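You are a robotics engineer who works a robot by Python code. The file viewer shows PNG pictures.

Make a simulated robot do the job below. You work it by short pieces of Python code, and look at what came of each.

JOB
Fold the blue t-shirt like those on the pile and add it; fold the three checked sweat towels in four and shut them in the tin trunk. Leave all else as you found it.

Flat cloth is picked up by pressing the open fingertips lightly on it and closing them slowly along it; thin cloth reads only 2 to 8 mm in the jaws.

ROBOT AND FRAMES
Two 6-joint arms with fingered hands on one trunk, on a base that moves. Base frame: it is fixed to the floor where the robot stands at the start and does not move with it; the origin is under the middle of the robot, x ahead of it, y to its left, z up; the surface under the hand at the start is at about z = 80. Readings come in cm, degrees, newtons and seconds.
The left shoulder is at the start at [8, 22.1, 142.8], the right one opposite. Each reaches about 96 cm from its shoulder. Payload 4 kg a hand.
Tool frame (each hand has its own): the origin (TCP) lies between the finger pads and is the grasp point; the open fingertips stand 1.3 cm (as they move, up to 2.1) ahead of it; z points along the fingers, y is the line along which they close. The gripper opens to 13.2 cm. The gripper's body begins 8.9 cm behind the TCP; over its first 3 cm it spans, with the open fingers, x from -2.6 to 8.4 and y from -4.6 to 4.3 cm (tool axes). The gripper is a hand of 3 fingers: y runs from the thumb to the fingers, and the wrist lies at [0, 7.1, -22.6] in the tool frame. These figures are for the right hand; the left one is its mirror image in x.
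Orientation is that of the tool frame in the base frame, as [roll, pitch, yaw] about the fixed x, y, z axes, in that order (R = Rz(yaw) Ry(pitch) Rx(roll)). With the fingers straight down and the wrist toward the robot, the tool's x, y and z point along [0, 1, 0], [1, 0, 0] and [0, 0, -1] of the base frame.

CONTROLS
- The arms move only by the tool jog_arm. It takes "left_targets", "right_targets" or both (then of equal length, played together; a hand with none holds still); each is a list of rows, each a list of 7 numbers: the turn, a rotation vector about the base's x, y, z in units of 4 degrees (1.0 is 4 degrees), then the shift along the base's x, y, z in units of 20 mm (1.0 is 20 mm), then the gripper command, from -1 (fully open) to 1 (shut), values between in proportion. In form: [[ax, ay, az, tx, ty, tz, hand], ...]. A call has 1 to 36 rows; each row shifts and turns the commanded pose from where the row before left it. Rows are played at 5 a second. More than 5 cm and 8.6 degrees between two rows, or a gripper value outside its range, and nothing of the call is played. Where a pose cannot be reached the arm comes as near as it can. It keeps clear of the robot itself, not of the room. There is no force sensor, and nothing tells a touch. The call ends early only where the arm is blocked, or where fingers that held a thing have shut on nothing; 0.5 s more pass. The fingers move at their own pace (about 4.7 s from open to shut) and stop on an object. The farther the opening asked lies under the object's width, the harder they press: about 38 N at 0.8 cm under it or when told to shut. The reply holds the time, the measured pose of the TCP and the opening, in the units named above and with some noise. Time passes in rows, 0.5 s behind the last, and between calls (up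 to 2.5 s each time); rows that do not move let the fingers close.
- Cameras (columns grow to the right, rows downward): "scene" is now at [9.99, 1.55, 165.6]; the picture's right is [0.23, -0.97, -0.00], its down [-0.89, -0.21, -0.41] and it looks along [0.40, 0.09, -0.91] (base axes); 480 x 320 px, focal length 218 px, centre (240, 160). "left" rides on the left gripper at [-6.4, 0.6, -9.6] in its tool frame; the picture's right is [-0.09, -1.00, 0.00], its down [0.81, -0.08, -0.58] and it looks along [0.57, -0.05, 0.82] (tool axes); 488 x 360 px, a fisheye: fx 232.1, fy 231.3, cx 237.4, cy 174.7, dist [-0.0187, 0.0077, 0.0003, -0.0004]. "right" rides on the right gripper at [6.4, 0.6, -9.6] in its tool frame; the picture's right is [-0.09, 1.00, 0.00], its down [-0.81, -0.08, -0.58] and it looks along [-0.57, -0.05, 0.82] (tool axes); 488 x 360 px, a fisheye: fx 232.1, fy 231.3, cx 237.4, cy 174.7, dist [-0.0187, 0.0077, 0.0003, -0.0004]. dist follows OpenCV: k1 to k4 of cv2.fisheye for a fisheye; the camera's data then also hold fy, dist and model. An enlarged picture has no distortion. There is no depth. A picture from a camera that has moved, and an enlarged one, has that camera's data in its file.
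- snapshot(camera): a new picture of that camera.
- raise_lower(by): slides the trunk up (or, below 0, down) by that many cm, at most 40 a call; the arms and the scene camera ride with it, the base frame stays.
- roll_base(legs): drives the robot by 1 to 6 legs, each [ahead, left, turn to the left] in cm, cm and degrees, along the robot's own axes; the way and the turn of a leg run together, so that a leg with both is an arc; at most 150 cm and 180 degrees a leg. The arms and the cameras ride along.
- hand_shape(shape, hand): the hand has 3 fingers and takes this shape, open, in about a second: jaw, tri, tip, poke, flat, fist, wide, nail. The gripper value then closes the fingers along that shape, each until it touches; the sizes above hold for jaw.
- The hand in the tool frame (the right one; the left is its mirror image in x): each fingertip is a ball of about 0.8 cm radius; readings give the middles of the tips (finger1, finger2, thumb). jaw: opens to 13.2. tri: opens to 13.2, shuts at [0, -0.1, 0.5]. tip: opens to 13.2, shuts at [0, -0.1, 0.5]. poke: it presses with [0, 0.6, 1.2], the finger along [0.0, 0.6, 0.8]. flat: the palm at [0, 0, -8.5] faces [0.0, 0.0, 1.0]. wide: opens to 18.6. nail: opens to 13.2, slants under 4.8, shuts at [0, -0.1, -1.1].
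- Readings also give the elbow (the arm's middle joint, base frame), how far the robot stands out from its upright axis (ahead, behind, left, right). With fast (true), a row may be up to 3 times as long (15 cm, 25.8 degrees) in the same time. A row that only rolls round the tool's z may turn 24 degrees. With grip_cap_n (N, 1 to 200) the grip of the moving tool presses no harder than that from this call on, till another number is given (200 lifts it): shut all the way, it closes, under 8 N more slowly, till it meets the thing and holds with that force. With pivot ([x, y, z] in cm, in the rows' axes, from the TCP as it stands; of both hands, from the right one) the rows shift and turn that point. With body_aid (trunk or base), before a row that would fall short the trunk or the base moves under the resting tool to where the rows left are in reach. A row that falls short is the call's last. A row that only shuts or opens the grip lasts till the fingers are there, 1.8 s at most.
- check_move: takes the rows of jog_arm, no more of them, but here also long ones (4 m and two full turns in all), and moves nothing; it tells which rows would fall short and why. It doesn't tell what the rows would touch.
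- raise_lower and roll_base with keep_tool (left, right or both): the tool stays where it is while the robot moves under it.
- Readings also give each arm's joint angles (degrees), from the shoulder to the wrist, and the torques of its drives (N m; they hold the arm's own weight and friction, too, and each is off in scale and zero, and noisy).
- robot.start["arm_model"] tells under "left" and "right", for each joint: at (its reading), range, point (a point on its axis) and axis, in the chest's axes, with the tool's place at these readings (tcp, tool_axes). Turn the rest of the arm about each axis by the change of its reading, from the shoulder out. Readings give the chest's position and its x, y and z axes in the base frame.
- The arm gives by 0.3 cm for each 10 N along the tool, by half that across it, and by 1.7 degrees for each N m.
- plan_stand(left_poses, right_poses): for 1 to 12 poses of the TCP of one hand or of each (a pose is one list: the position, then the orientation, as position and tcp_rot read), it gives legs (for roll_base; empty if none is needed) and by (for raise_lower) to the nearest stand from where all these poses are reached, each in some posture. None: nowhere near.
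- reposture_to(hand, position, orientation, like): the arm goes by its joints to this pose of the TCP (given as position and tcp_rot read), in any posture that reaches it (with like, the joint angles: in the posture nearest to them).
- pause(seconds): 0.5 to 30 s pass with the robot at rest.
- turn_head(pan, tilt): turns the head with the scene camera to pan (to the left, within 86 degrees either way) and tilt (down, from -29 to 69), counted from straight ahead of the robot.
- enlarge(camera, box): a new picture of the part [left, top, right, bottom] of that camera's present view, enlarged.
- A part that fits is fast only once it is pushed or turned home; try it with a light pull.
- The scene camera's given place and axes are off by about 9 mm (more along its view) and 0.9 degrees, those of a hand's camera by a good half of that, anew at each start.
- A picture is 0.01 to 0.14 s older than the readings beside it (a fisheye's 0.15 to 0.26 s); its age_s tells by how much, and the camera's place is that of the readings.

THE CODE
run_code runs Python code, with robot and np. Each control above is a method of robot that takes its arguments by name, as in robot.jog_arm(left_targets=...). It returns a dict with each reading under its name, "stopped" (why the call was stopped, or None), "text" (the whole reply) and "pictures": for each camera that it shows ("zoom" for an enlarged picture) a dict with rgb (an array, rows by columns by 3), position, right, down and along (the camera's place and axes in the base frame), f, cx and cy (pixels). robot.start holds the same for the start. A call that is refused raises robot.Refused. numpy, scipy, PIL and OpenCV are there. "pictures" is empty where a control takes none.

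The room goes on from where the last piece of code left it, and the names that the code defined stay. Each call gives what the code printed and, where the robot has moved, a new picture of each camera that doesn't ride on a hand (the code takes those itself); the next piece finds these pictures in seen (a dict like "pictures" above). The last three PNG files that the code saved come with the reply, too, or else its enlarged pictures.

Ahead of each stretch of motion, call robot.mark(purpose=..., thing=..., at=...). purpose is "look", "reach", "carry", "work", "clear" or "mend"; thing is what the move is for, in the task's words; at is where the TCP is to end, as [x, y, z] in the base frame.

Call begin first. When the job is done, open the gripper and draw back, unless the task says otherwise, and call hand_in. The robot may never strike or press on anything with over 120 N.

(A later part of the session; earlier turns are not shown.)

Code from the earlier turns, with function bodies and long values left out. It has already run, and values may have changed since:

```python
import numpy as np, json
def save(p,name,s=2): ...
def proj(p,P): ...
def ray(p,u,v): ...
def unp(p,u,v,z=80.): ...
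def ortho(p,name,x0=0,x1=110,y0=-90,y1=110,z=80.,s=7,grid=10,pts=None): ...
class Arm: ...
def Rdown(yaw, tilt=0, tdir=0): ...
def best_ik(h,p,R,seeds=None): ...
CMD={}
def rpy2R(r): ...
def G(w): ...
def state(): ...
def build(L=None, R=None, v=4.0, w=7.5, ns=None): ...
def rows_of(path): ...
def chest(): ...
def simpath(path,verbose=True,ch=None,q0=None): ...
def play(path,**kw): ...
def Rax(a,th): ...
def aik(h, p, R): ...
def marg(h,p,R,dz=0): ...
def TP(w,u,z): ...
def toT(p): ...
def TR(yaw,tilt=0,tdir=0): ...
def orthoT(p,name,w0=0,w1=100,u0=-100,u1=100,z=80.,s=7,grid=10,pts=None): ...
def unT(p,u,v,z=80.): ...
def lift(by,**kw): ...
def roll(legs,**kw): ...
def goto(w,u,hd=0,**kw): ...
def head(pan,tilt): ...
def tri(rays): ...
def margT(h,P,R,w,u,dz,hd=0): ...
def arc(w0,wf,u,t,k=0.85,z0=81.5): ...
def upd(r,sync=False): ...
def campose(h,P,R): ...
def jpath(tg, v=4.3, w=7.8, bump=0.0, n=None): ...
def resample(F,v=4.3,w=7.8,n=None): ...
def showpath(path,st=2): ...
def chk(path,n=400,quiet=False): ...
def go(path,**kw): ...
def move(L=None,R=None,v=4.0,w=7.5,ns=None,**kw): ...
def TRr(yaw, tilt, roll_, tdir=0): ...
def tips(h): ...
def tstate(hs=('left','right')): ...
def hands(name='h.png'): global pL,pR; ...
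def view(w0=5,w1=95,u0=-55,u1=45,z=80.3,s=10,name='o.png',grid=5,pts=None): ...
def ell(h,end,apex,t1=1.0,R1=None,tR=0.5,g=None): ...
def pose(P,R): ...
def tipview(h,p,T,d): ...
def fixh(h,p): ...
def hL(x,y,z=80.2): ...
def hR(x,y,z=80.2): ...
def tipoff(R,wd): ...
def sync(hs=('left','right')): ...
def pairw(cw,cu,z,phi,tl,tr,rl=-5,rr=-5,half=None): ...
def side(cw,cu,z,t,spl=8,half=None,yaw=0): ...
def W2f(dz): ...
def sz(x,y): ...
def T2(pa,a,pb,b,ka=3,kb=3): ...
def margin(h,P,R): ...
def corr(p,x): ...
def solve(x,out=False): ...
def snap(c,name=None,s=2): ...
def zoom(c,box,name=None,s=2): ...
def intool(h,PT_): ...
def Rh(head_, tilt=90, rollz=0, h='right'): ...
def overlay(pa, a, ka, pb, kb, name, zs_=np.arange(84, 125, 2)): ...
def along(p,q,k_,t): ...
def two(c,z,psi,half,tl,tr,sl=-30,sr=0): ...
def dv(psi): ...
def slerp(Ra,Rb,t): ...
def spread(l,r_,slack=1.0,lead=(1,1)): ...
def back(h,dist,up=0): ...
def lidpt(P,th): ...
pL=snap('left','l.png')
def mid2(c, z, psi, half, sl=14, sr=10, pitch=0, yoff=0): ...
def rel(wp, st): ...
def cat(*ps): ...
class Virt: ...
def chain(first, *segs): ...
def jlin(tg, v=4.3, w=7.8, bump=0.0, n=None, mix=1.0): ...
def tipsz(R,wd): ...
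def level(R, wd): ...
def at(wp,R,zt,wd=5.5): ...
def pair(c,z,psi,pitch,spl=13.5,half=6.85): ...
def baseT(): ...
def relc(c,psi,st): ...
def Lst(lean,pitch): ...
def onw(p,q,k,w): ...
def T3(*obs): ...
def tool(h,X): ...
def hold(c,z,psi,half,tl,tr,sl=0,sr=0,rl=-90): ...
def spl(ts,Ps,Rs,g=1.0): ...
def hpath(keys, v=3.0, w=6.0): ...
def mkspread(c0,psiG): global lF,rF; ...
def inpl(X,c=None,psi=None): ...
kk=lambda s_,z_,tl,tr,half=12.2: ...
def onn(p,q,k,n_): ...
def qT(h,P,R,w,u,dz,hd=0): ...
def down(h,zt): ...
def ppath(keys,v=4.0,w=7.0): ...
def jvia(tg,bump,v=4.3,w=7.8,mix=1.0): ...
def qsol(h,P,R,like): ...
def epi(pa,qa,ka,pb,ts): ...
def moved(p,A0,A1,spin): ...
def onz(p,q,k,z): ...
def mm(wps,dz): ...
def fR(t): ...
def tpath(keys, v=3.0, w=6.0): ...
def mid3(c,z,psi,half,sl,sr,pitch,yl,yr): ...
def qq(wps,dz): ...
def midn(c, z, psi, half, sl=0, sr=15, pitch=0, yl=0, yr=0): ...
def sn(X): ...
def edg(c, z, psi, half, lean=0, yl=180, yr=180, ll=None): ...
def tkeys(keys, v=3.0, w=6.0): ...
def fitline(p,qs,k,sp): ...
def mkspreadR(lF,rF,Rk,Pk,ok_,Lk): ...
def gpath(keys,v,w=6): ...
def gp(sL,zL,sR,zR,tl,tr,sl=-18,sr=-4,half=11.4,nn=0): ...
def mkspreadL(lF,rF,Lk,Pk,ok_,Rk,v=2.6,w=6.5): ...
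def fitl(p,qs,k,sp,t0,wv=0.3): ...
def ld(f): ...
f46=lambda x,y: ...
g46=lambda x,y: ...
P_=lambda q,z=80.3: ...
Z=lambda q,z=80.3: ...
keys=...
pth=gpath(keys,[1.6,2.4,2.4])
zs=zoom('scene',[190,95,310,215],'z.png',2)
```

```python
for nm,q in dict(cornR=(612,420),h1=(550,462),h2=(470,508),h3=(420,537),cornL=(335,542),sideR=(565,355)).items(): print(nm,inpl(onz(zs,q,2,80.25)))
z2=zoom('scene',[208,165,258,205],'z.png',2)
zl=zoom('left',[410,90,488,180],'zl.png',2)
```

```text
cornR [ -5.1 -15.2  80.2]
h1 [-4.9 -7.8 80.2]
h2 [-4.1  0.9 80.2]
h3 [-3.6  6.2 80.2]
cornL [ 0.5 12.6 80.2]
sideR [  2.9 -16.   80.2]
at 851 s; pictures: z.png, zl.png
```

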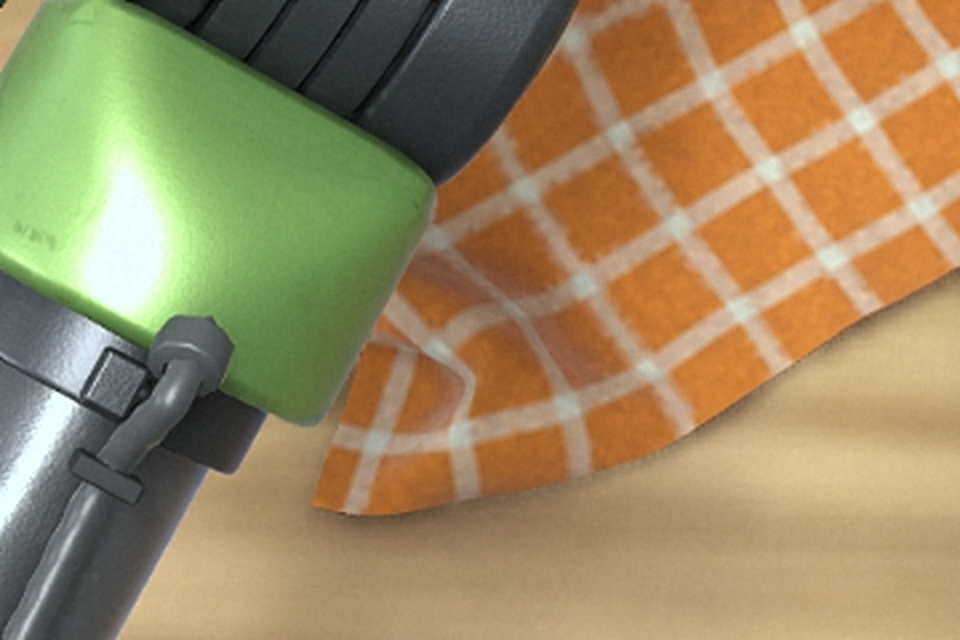

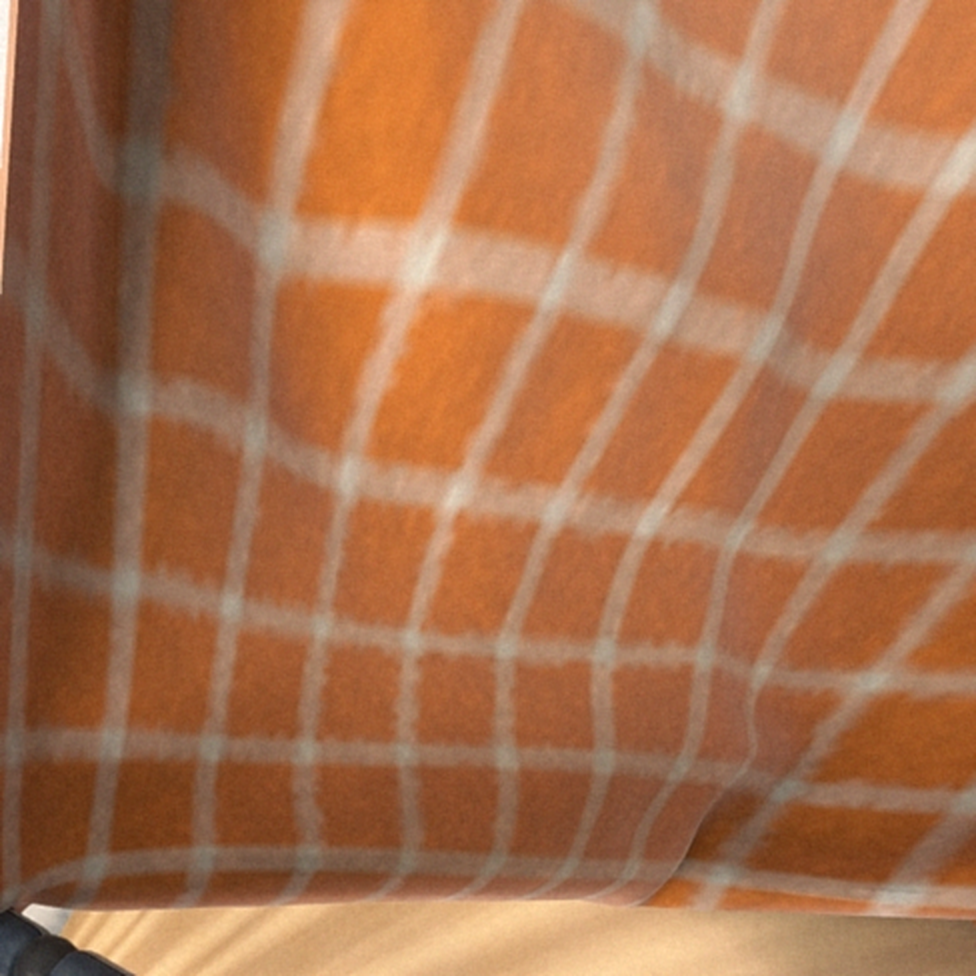

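```python
keys=[(14,119,13.5,116.5,74,70,-10,-4,11.45,-2.5)]
pth=gpath(keys,[1.5])
robot.mark(purpose='mend',thing='orange sweat towel',at=[float(x) for x in pth['left'][-1][0].round(1)])
ok=go(pth)
tstate(); hands()
zs=zoom('scene',[190,95,310,215],'z.png',2)
zl=zoom('left',[410,90,488,180],'zl.png',2)
```

```text
left T [ 59.16  -5.41 119.11] cmd-meas [-0.04  0.08 -0.11] w 0.3 tipz [118.38 118.63 118.2 ] tq [1.12, 12.19, -0.16, 7.31, -0.82, 0.09, 0.11]
right T [ 72.8  -23.48 116.49] cmd-meas [ 0.03 -0.2   0.01] w 0.68 tipz [115.89 116.1  115.44] tq [0.72, 21.56, -0.77, 9.45, -0.01, 0.38, 0.04]
at 853 s; pictures: scene, h.png, z.png, zl.png
```

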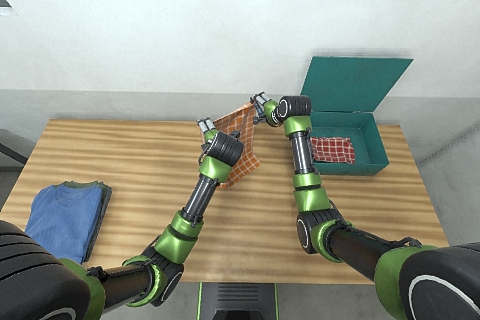

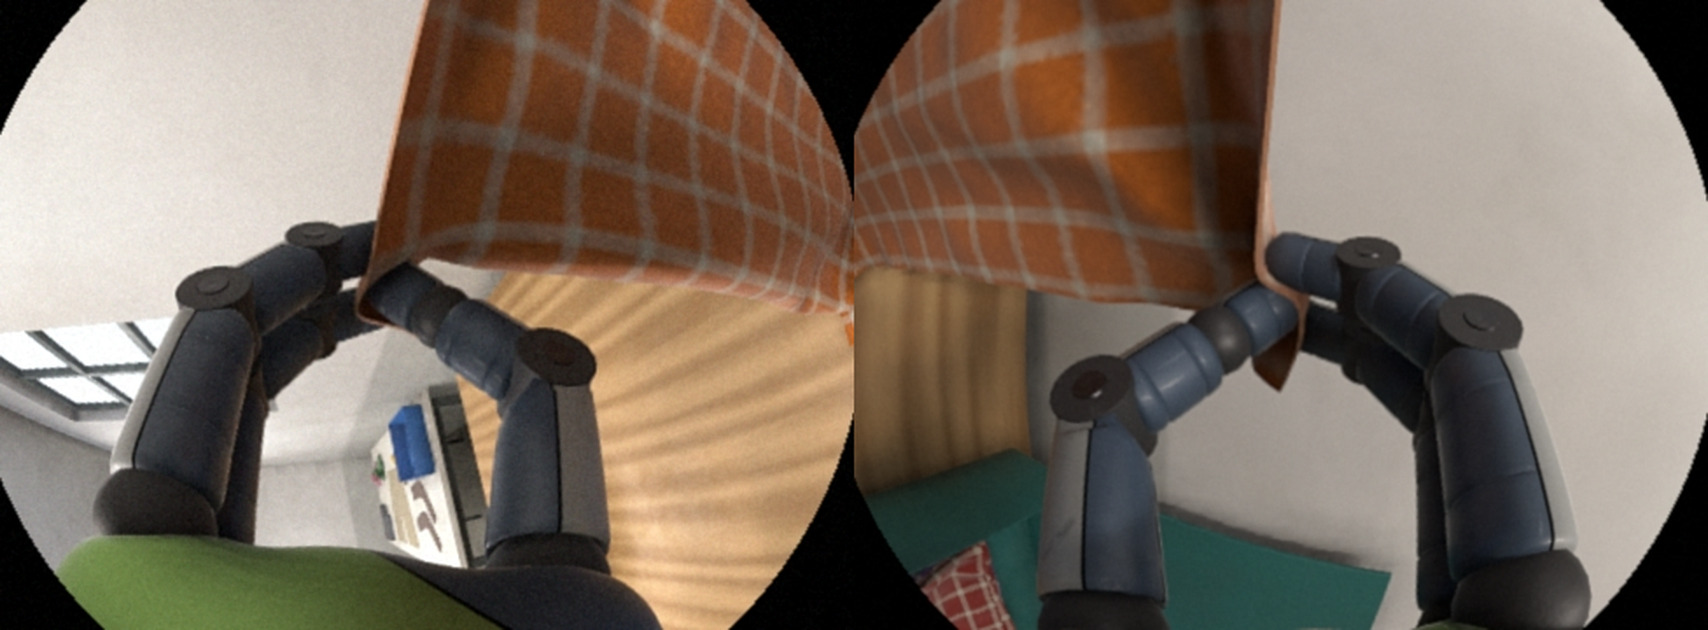

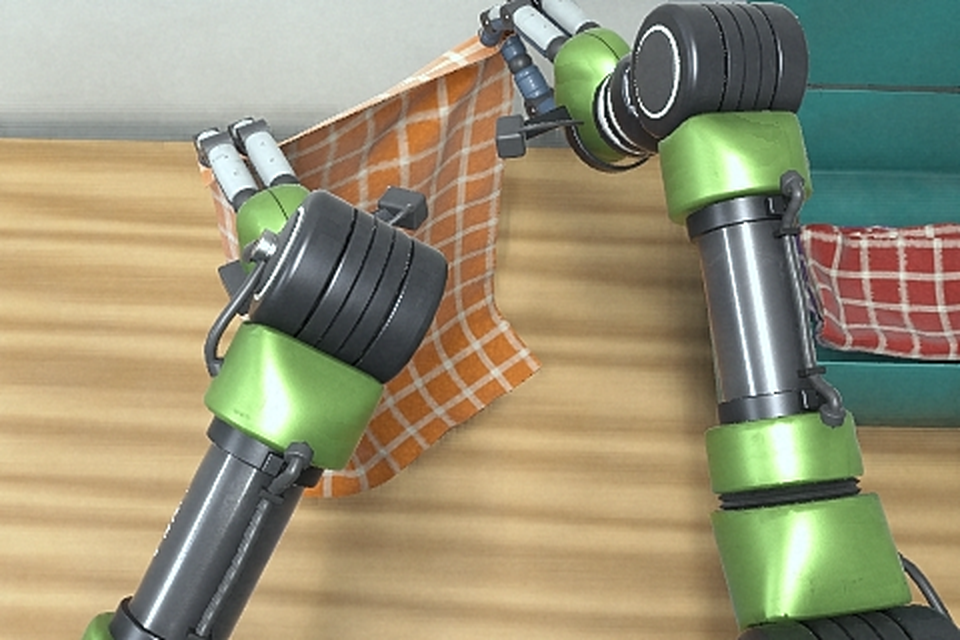

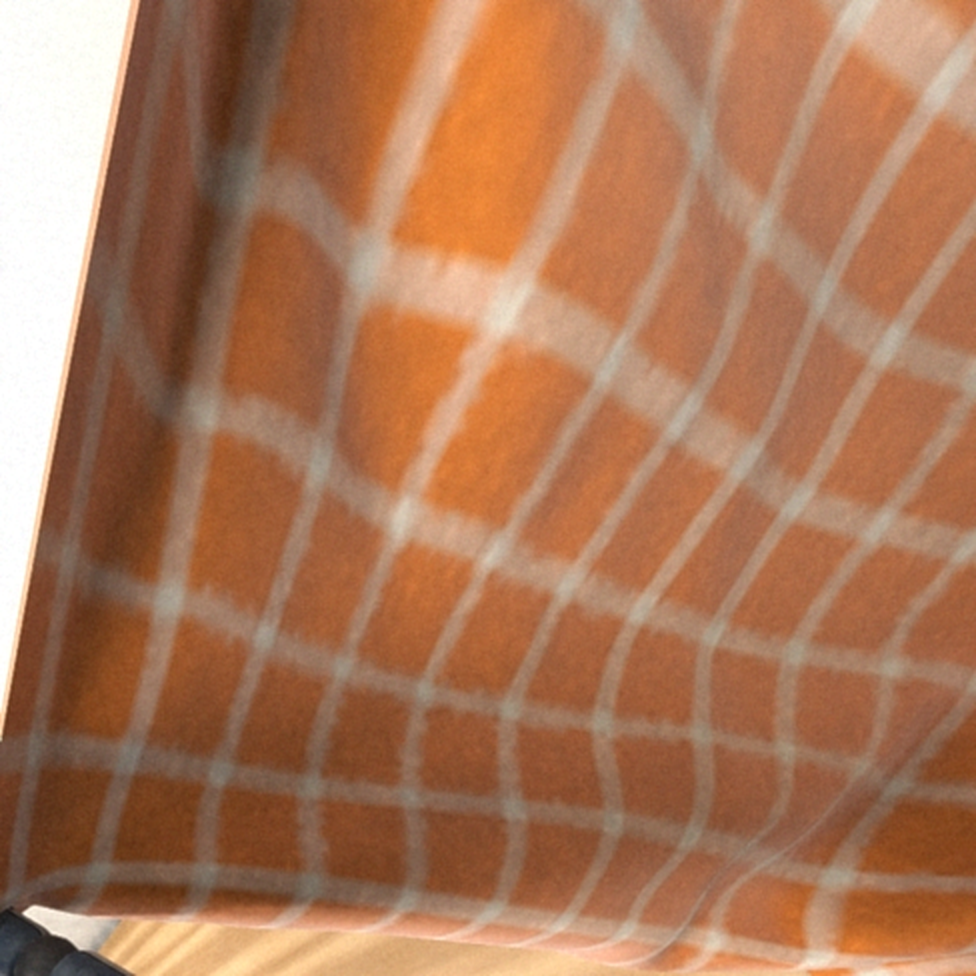

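```python
for nm,q in dict(cornR=(540,368),h1=(470,417),h2=(400,472),h3=(360,493),h4=(305,497),sideR=(500,315)).items(): print(nm,inpl(onz(zs,q,2,80.25)))
zl=zoom('left',[440,140,488,210],'zl.png',2)
zr=zoom('right',[0,40,100,190],'zr.png',2)
```

```text
cornR [  3.2 -13.2  80.2]
h1 [ 3.1 -4.6 80.2]
h2 [ 2.5  4.  80.2]
h3 [ 3.   8.1 80.2]
h4 [ 5.6 12.4 80.2]
sideR [ 10.1 -13.7  80.3]
at 853 s; pictures: zl.png, zr.png
```

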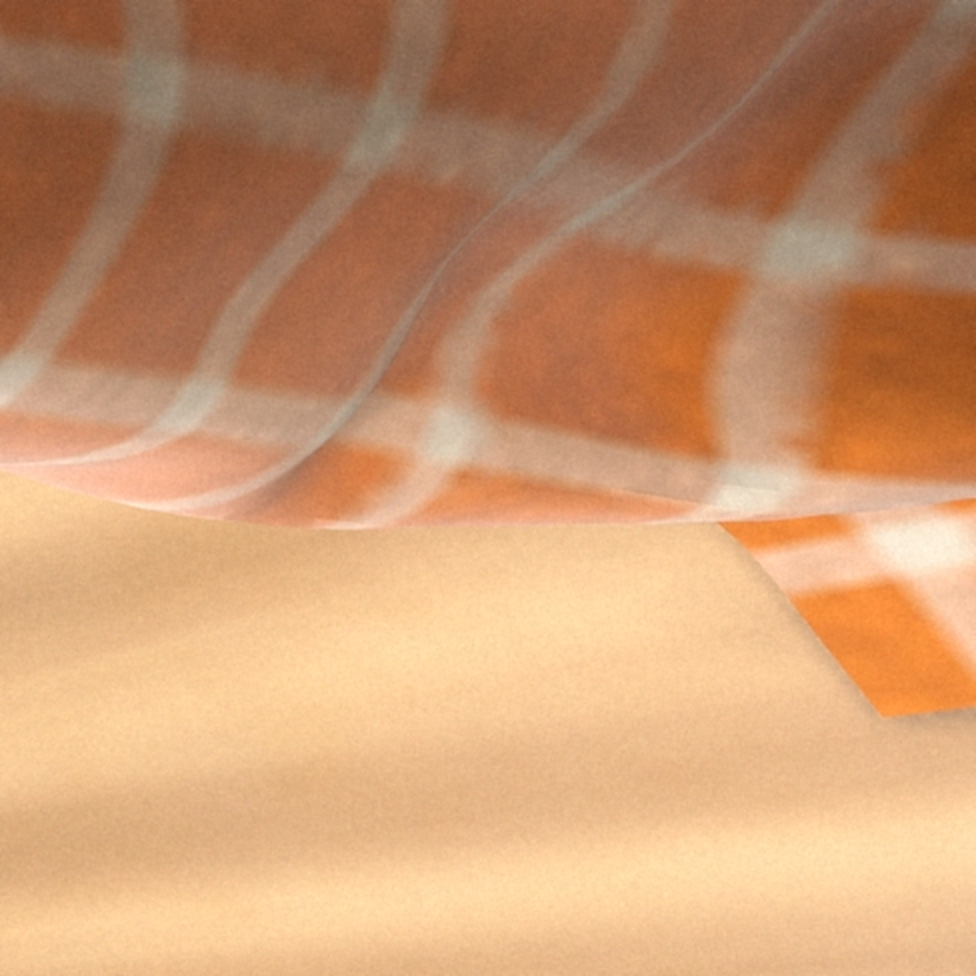

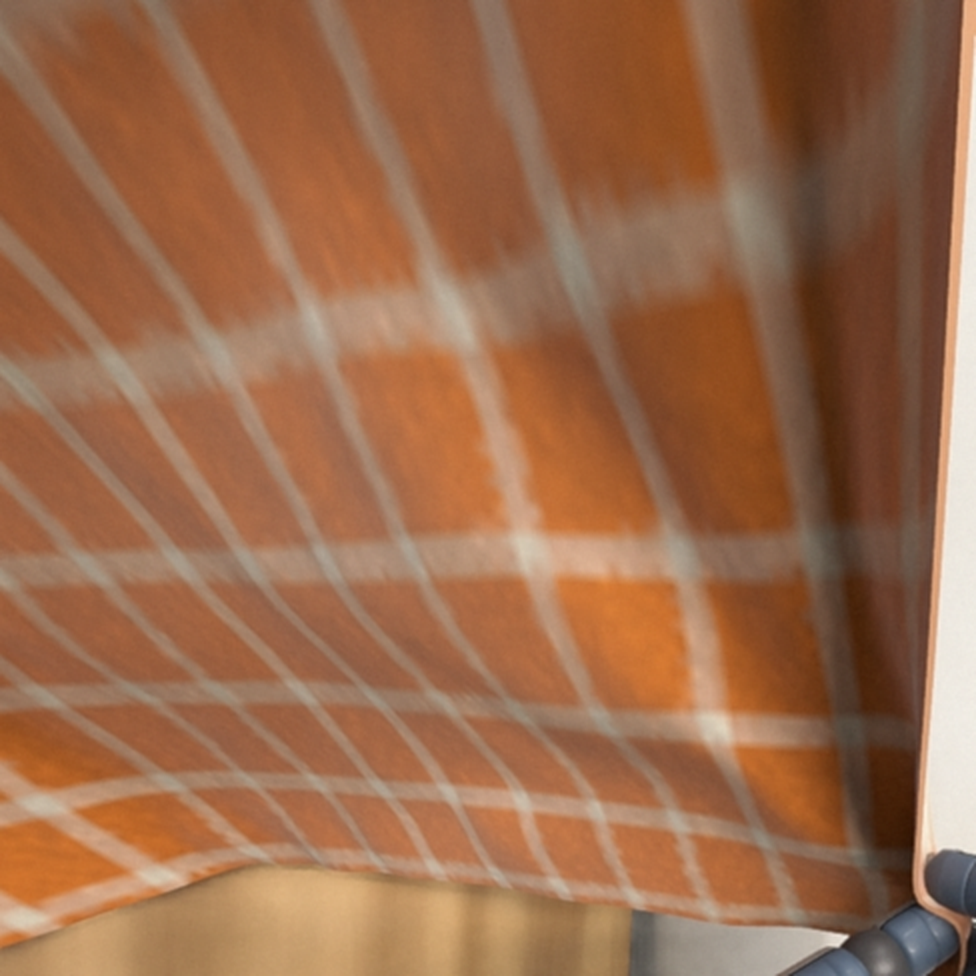

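```python
def tw(c,s,z,psi,tl,tr,sl,sr,half=11.4): return two(np.array(c)+s*dv(psi),z,psi,half,tl,tr,sl,sr)
for psi in(0,10,20):
  for cu in(-22,-14):
    c=(54,cu); out=[]
    for s_,z,tl in((-10,124,90),(-6,124,88),(5,119,78),(20,100,65),(23,100,65),(2,84,50)):
        out.append(mm(tw(c,s_,z,psi,tl,tl-4,10,10),15.4))
    print(psi,cu,out)
```

```text
0 -22 [[11, 1], [13, 4], [29, 21], [48, 50], [39, 49], [47, 52]]
0 -14 [[6, 5], [8, 7], [24, 24], [54, 51], [45, 44], [52, 49]]
10 -22 [[15, 3], [18, 6], [26, 24], [50, 50], [45, 41], [47, 49]]
10 -14 [[9, 5], [10, 8], [24, 27], [51, 45], [50, 35], [53, 45]]
20 -22 [[4, 8], [8, 11], [19, 29], [46, 43], [48, 32], [47, 44]]
20 -14 [[11, 7], [15, 11], [25, 31], [48, 37], [50, 23], [54, 40]]
at 853 s; pictures: none, as the robot has not moved
```

```python
cA=(toT(CMD['left'][0])+toT(CMD['right'][0]))/2; print(cA)
cB=np.array([54,-20])-7*dv(10)
keys=[(cA[0],cA[1],117.75,38,11.45,74,70,-10,-4),(58,-17.5,126,25,11.35,84,80,-2,0),(cB[0],cB[1],126.3,10,11.3,90,86,9,3)]
pth=tkeys(keys,v=2.4); showpath(pth,2); simpath(pth); print(chk(pth))
for cu in(-18,):
  for dz in(3,0):
    for sl,sr in((5,20),(0,20)):
        W=mid2((65,cu),80.5,-170,7.3,sl,sr); print(dz,sl,sr,mm(W,dz),qq(W,dz))
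```

```text
[ 65.97430155 -14.5046816  117.75      ]
left [[58, -6, 121], [57, -6, 123], [55, -7, 125], [53, -7, 126], [50, -8, 126], [48, -9, 126], [45, -10, 126]]
right [[72, -24, 118], [69, -25, 122], [66, -27, 125], [62, -28, 126], [58, -30, 126], [53, -31, 126], [49, -32, 126]]
left rows 13 maxerr 0.02 bad [] qmin [-56. -17.   0. 118. -47. -96.  47.] qmax [-30.  -1.   0. 134. -29. -94.  59.] end [-56. -17.   0. 134. -47. -95.  59.] step 3
right rows 13 maxerr 0.00 bad [] qmin [-13. -29.   0.  98.  -1. -87. -22.] qmax [ -7.  14.   0. 144.  13. -70.   1.] end [-13. -29.   0. 144.  -1. -70.   1.] step 5
every row is in reach
True
3 5 20 [-99, 29] [None, (-35, 64, -44, -86, -51)]
3 0 20 [-99, 29] [None, (-35, 64, -44, -86, -51)]
0 5 20 [-99, 25] [None, (-35, 71, -44, -90, -55)]
0 0 20 [-99, 25] [None, (-35, 71, -44, -90, -55)]
at 853 s; pictures: scene
```

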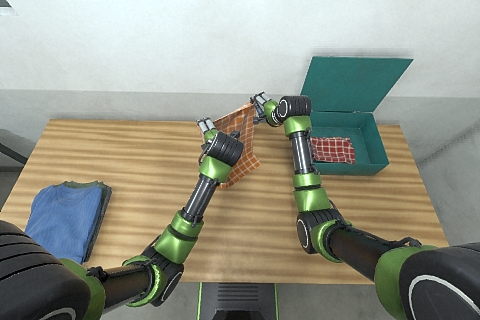

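```python
for psi,c in((10,(64,-18.2)),(20,(63.5,-16.5))):
  for dz in(0,-5,-10):
    for sl,sr in((5,20),(0,25)):
        W=mid2(c,81.3,psi-180,7.2,sl,sr); print(psi,dz,sl,sr,mm(W,dz),qq(W,dz))
def emu(W,dz):
    up=np.array([0,0,chest()[0][2]-142.8-dz])
    p=jlin({'left':(W[0][0]+up,W[0][1],None),'right':(W[1][0]+up,W[1][1],None)}); return chk(p)
for psi,c,dz in((10,(64,-18.2),-8),(20,(63.5,-16.5),-4)):
    try: print(psi,emu(mid2(c,81.3,psi-180,7.2,5,20),dz))
    except Exception as e: print(psi,e)
```

```text
10 0 5 20 [-99, 23] [None, (-35, 75, -44, -92, -56)]
10 0 0 25 [-99, 26] [None, (-36, 77, -46, -89, -52)]
10 -5 5 20 [8, 17] [(-12, 22, 43, -67, 98), (-35, 84, -45, -98, -62)]
10 -5 0 25 [24, 20] [(-13, 38, 40, -69, 101), (-36, 86, -46, -95, -58)]
10 -10 5 20 [28, 11] [(-12, 42, 40, -78, 108), (-35, 91, -46, -104, -68)]
10 -10 0 25 [37, 14] [(-13, 51, 38, -77, 108), (-36, 93, -47, -101, -64)]
20 0 5 20 [-99, 30] [None, (-35, 78, -44, -85, -64)]
20 0 0 25 [21, 33] [(-11, 35, 41, -59, 103), (-36, 80, -46, -82, -60)]
20 -5 5 20 [28, 24] [(-10, 42, 40, -70, 111), (-35, 87, -44, -91, -70)]
20 -5 0 25 [37, 27] [(-11, 51, 37, -68, 111), (-36, 89, -45, -88, -66)]
20 -10 5 20 [38, 18] [(-10, 54, 38, -77, 117), (-35, 94, -44, -97, -76)]
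20 -10 0 25 [39, 21] [(-11, 61, 35, -76, 117), (-36, 97, -45, -94, -72)]
every row is in reach
10 True
every row is in reach
20 True
at 853 s; pictures: scene
```

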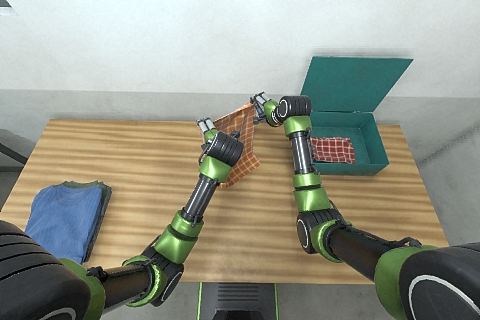

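```python
psiG=10; d_=dv(psiG); c0=np.array([54.,-20.])
robot.mark(purpose='mend',thing='orange sweat towel',at=[float(x) for x in pth['right'][-1][0].round(1)])
ok=go(pth)
tstate(); hands()
zs=zoom('scene',[195,115,305,225],'z.png',2)
zl=zoom('left',[300,20,488,220],'zl.png',2)
```

```text
left T [ 45.1  -10.17 126.44] cmd-meas [ 0.04  0.08 -0.14] w 0.3 tipz [125.84 126.05 125.45] tq [-0.28, 3.72, -1.3, 6.82, -0.84, 0.38, 0.02]
right T [ 49.07 -32.16 126.38] cmd-meas [-0.01 -0.18 -0.08] w 0.68 tipz [125.84 126.09 125.28] tq [-1.45, 0.87, -0.35, 9.09, -0.02, 0.5, -0.17]
at 858 s; pictures: scene, h.png, z.png, zl.png
```

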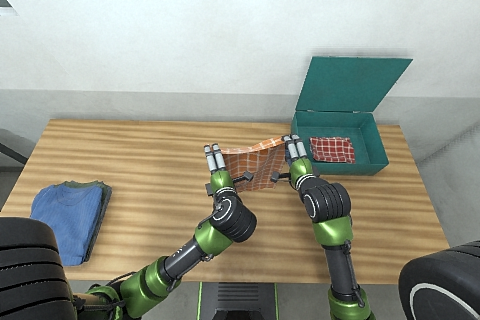

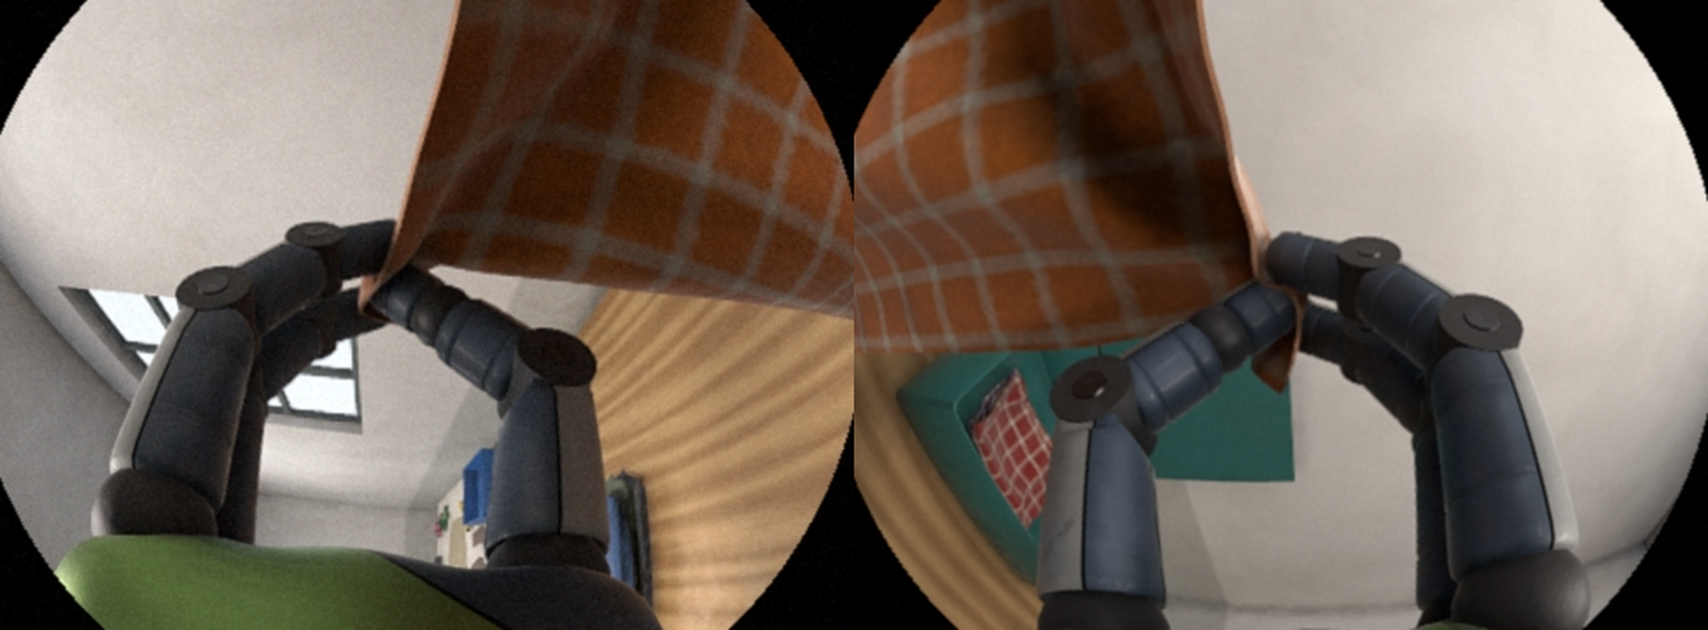

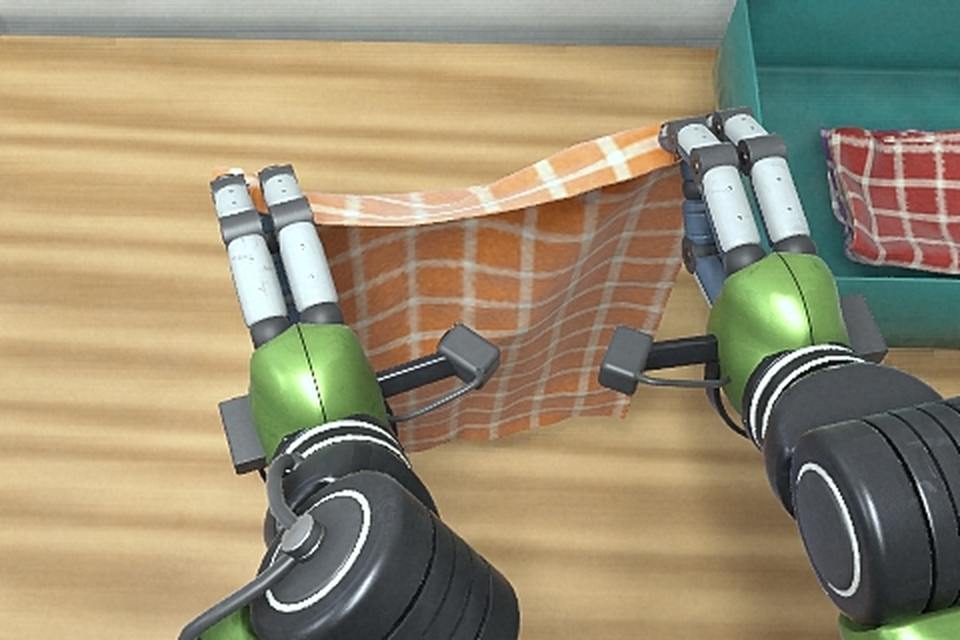

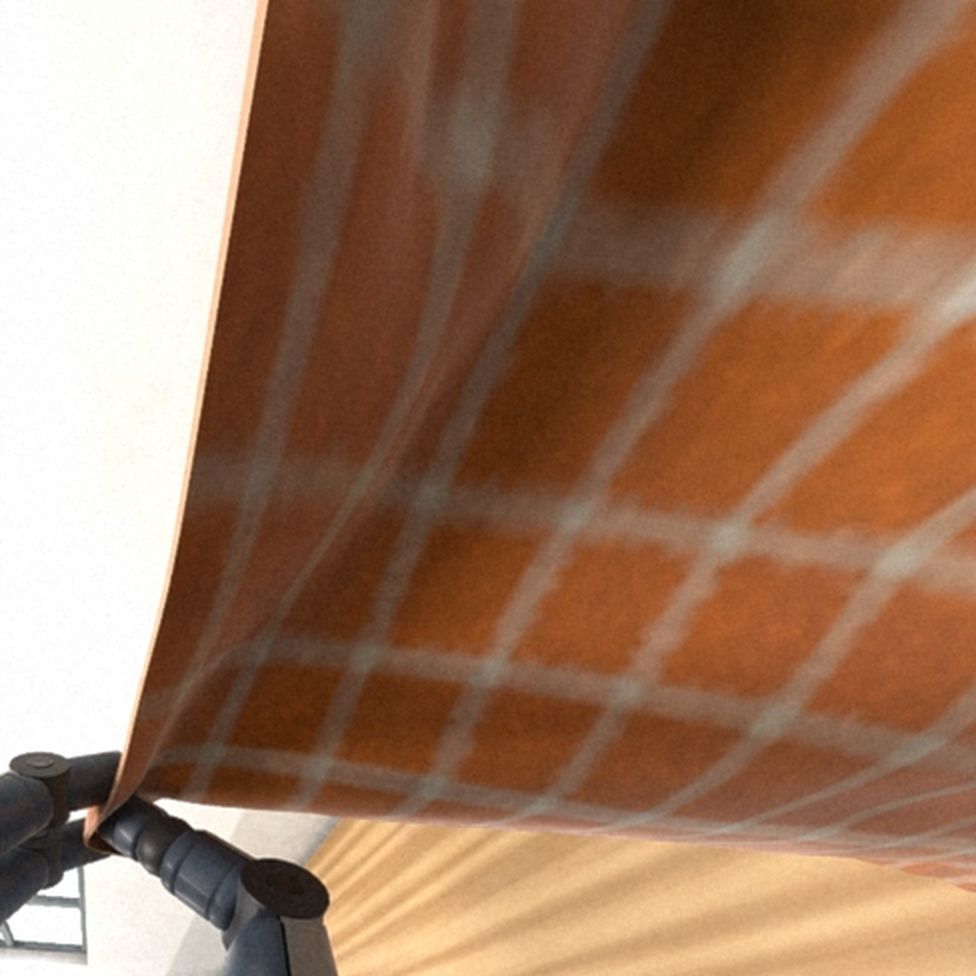

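```python
ok=go(gpath([(-7,126.3,-7,126.0,88,84,9,3,11.9,0)],[0.4]))
tstate(); hands()
zs=zoom('scene',[195,115,305,225],'z.png',2)
zl=zoom('left',[300,20,488,220],'zl.png',2)
```

```text
left T [ 44.95  -9.65 126.39] cmd-meas [ 0.09  0.16 -0.09] w 0.3 tipz [125.78 125.99 125.4 ] tq [1.22, 2.81, -0.58, 7.95, -1.23, -0.14, 0.31]
right T [ 49.17 -32.62 126.05] cmd-meas [ 0.01 -0.31 -0.05] w 0.68 tipz [125.51 125.74 124.95] tq [1.67, 1.29, -0.91, 9.82, -0.5, 0.41, 0.17]
at 861 s; pictures: scene, h.png, z.png, zl.png
```

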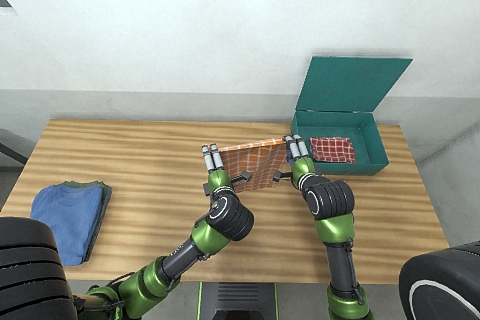

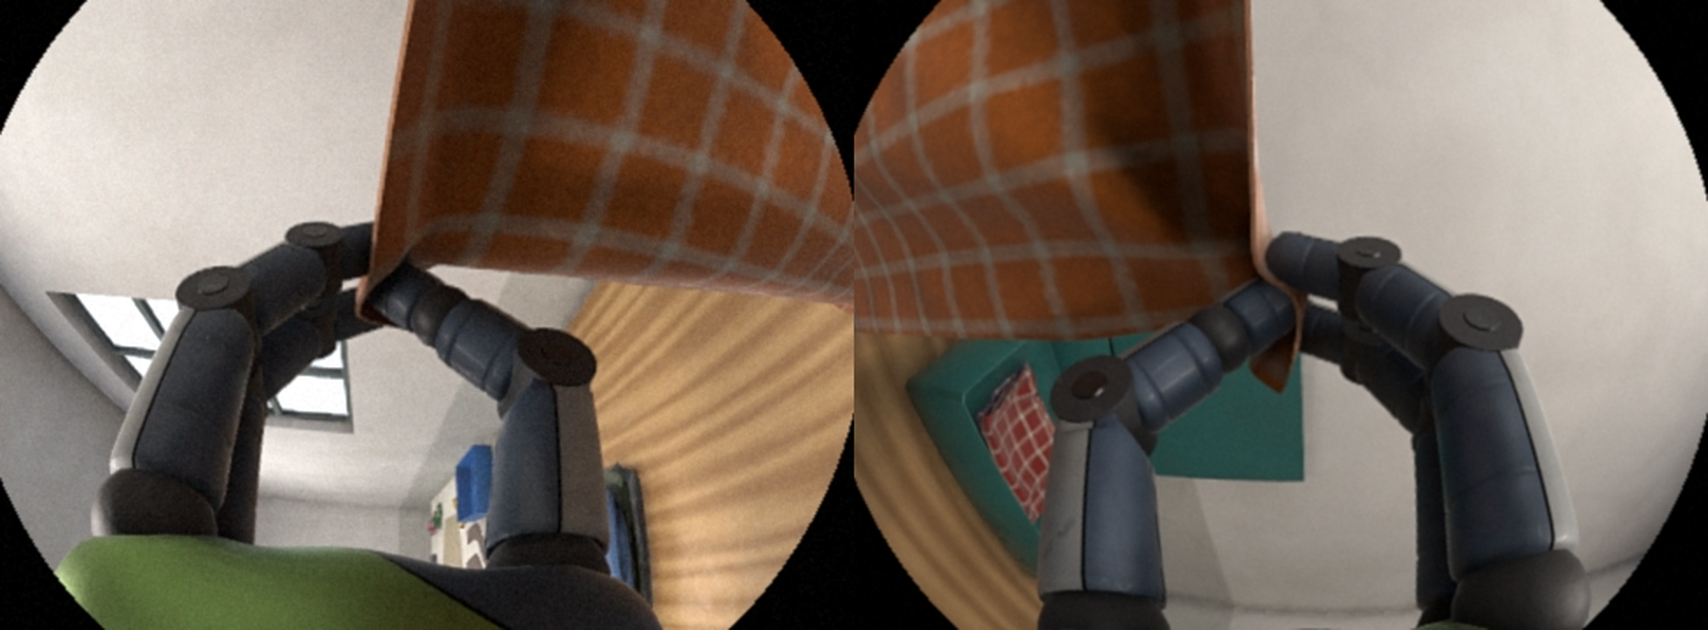

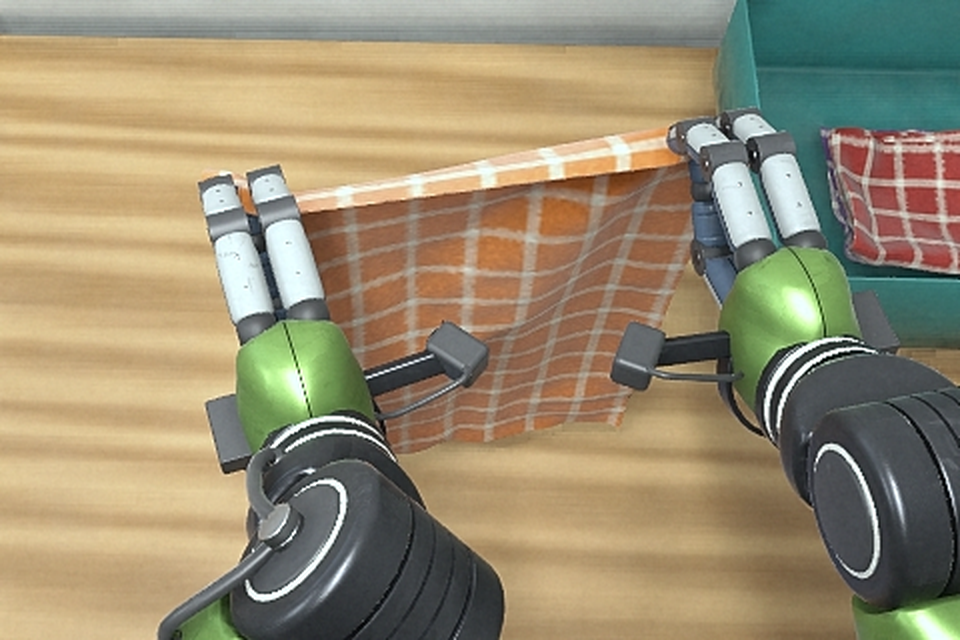

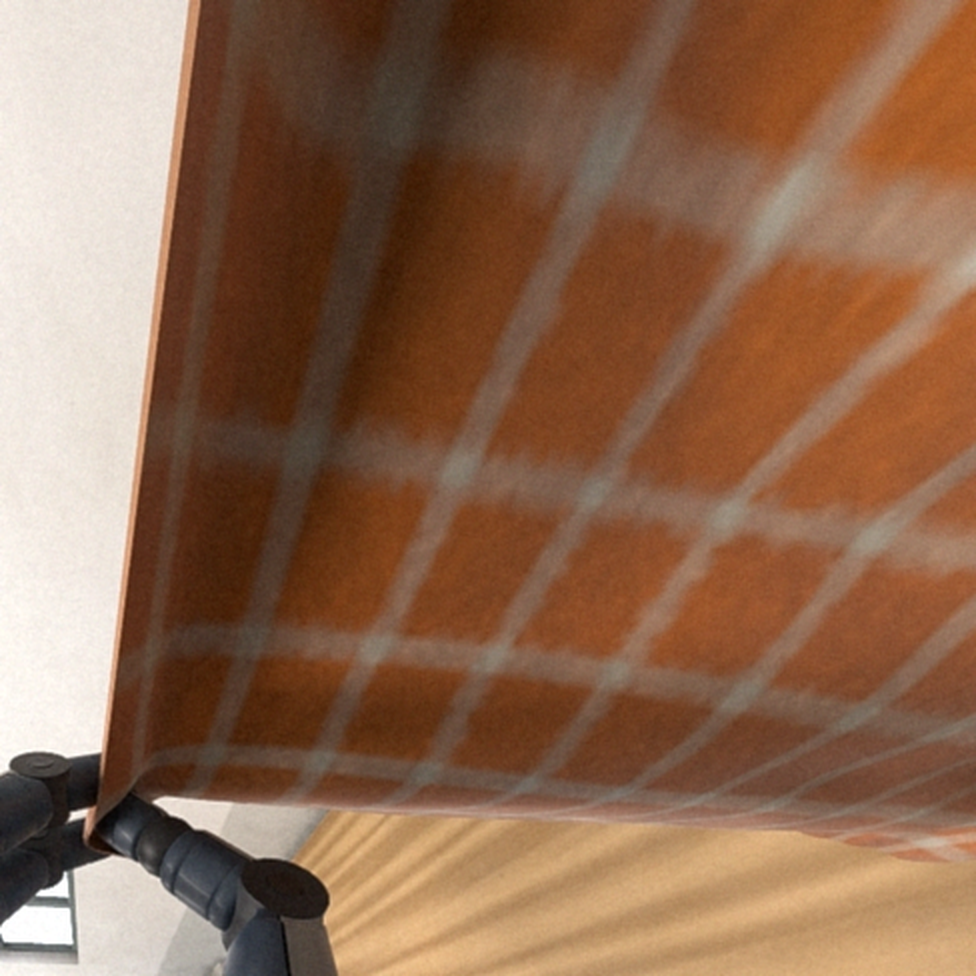

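```python
keys=[(-5.5,123.8,-5.5,123.2,86,82,10,3,11.85,-0.2),(5,120.0,5,119.5,76,74,12,3,11.85,-1.8),(15,112.4,15,112.1,68,66,12,3,11.85,-2.6)]
pth=gpath(keys,[1.6,2.3,2.3])
robot.mark(purpose='work',thing='orange sweat towel',at=[float(x) for x in gp(23,100,23,100,64,60,10,0,11.8,-2.6)[1][0].round(1)])
ok=go(pth)
tstate(); hands()
zs=zoom('scene',[190,95,310,215],'z.png',2)
```

```text
left T [ 67.15  -8.44 112.47] cmd-meas [ 0.02  0.15 -0.07] w 0.3 tipz [111.79 111.95 111.56] tq [1.47, 16.7, -0.65, 8.27, -0.86, 0.12, 0.25]
right T [ 71.31 -31.38 112.13] cmd-meas [-0.02 -0.24 -0.03] w 0.68 tipz [111.66 111.71 111.14] tq [1.67, 19.88, 0.16, 9.15, -0.5, 0.35, 0.07]
at 865 s; pictures: scene, h.png, z.png
```

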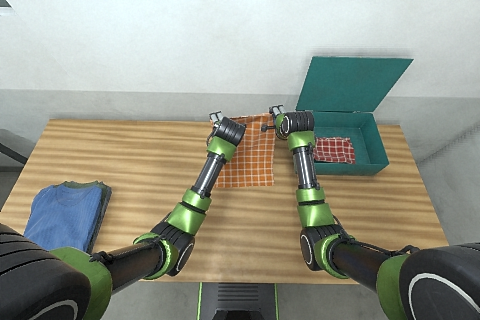

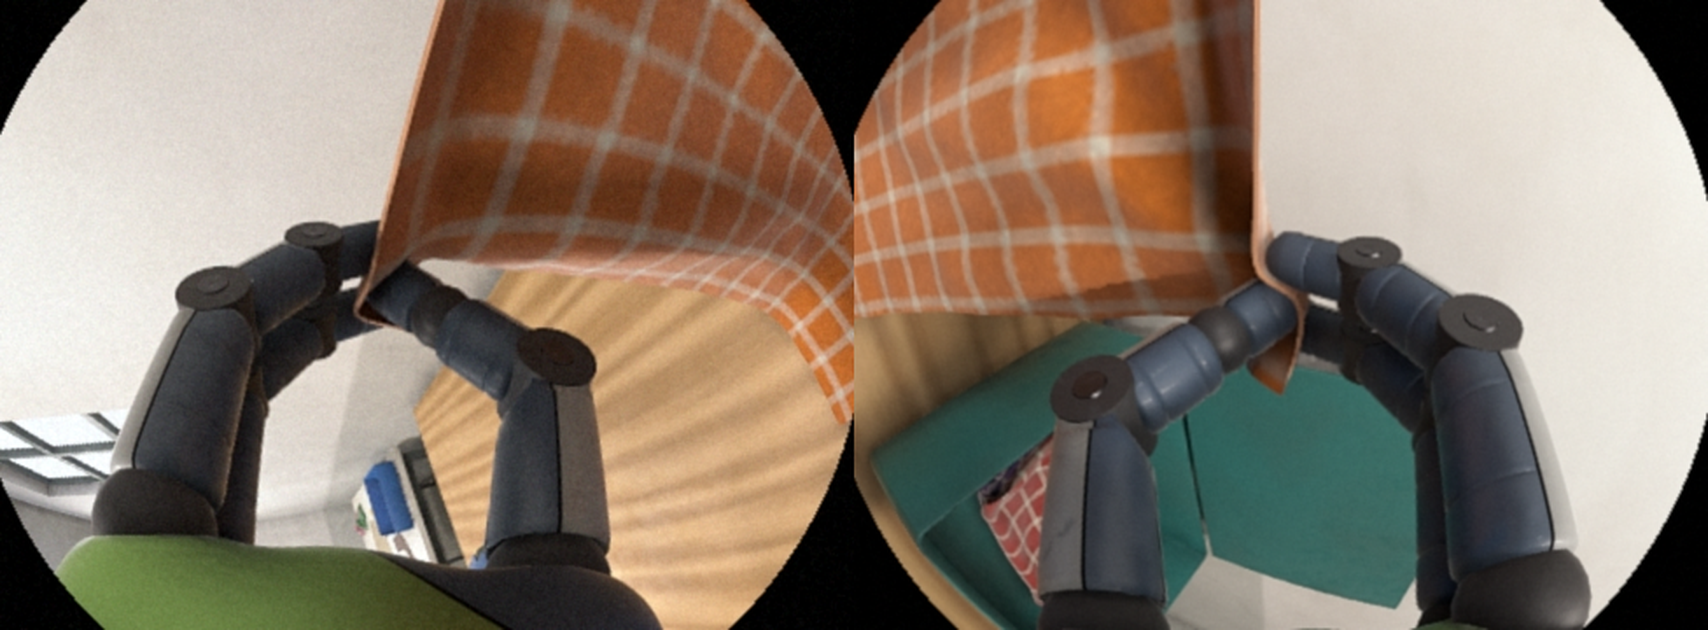

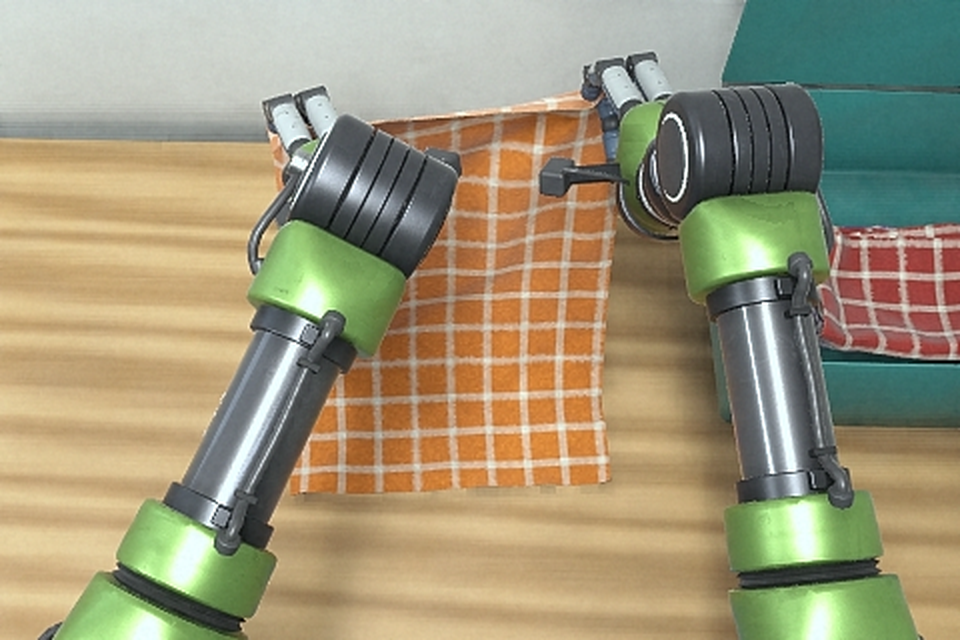

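```python
A=onz(zs,(292,493),2,80.25); B=onz(zs,(610,483),2,80.25); Cc=onz(zs,(602,395),2,80.25); D=onz(zs,(457,470),2,80.25); E=onz(zs,(452,397),2,80.25)
print(A.round(1),B.round(1),Cc.round(1),D.round(1),E.round(1),np.linalg.norm(A-B),np.degrees(np.arctan2(*(A-B)[[1,0]]))-90,np.degrees(np.arctan2(*(E-D)[[1,0]])))
print(onz(pL,(840,422),1.75,80.25).round(1),onz(pL,(790,335),1.75,80.25).round(1))
```

```text
[50.8 -6.6 80.2] [ 52.7 -35.6  80.2] [ 61.6 -35.3  80.2] [ 53.5 -21.6  80.2] [ 60.9 -21.   80.2] 29.060750844177328 3.648690927637361 4.450165851063008
[50.4 -6.8 80.2] [59.2 -5.9 80.2]
at 865 s; pictures: none, as the robot has not moved
```

```python
psiG=4; d_=dv(psiG); c0=np.array([51.65,-21.15])
keys=[(19.6,106.5,20.8,106.4,66,63,13,4,11.8,0.1),(23.6,100,23.6,100,64,60,12,3,11.8,0.2)]
for k in keys: print(mm(gp(*k),15.4))
pth=gpath(keys,[2.2,2.2])
ok=go(pth)
tstate(); hands()
zs=zoom('scene',[190,95,310,215],'z.png',2)
```

```text
[40, 41]
[47, 50]
left T [ 74.26  -7.7  100.11] cmd-meas [ 0.1   0.17 -0.11] w 0.3 tipz [99.41 99.56 99.2 ] tq [0.77, 22.24, -1.18, 7.5, -0.45, 0.29, 0.22]
right T [ 76.01 -30.86 100.05] cmd-meas [-0.01 -0.22 -0.05] w 0.61 tipz [99.53 99.59 99.17] tq [0.52, 23.77, -0.03, 8.8, -0.29, 0.31, 0.09]
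at 868 s; pictures: scene, h.png, z.png
```

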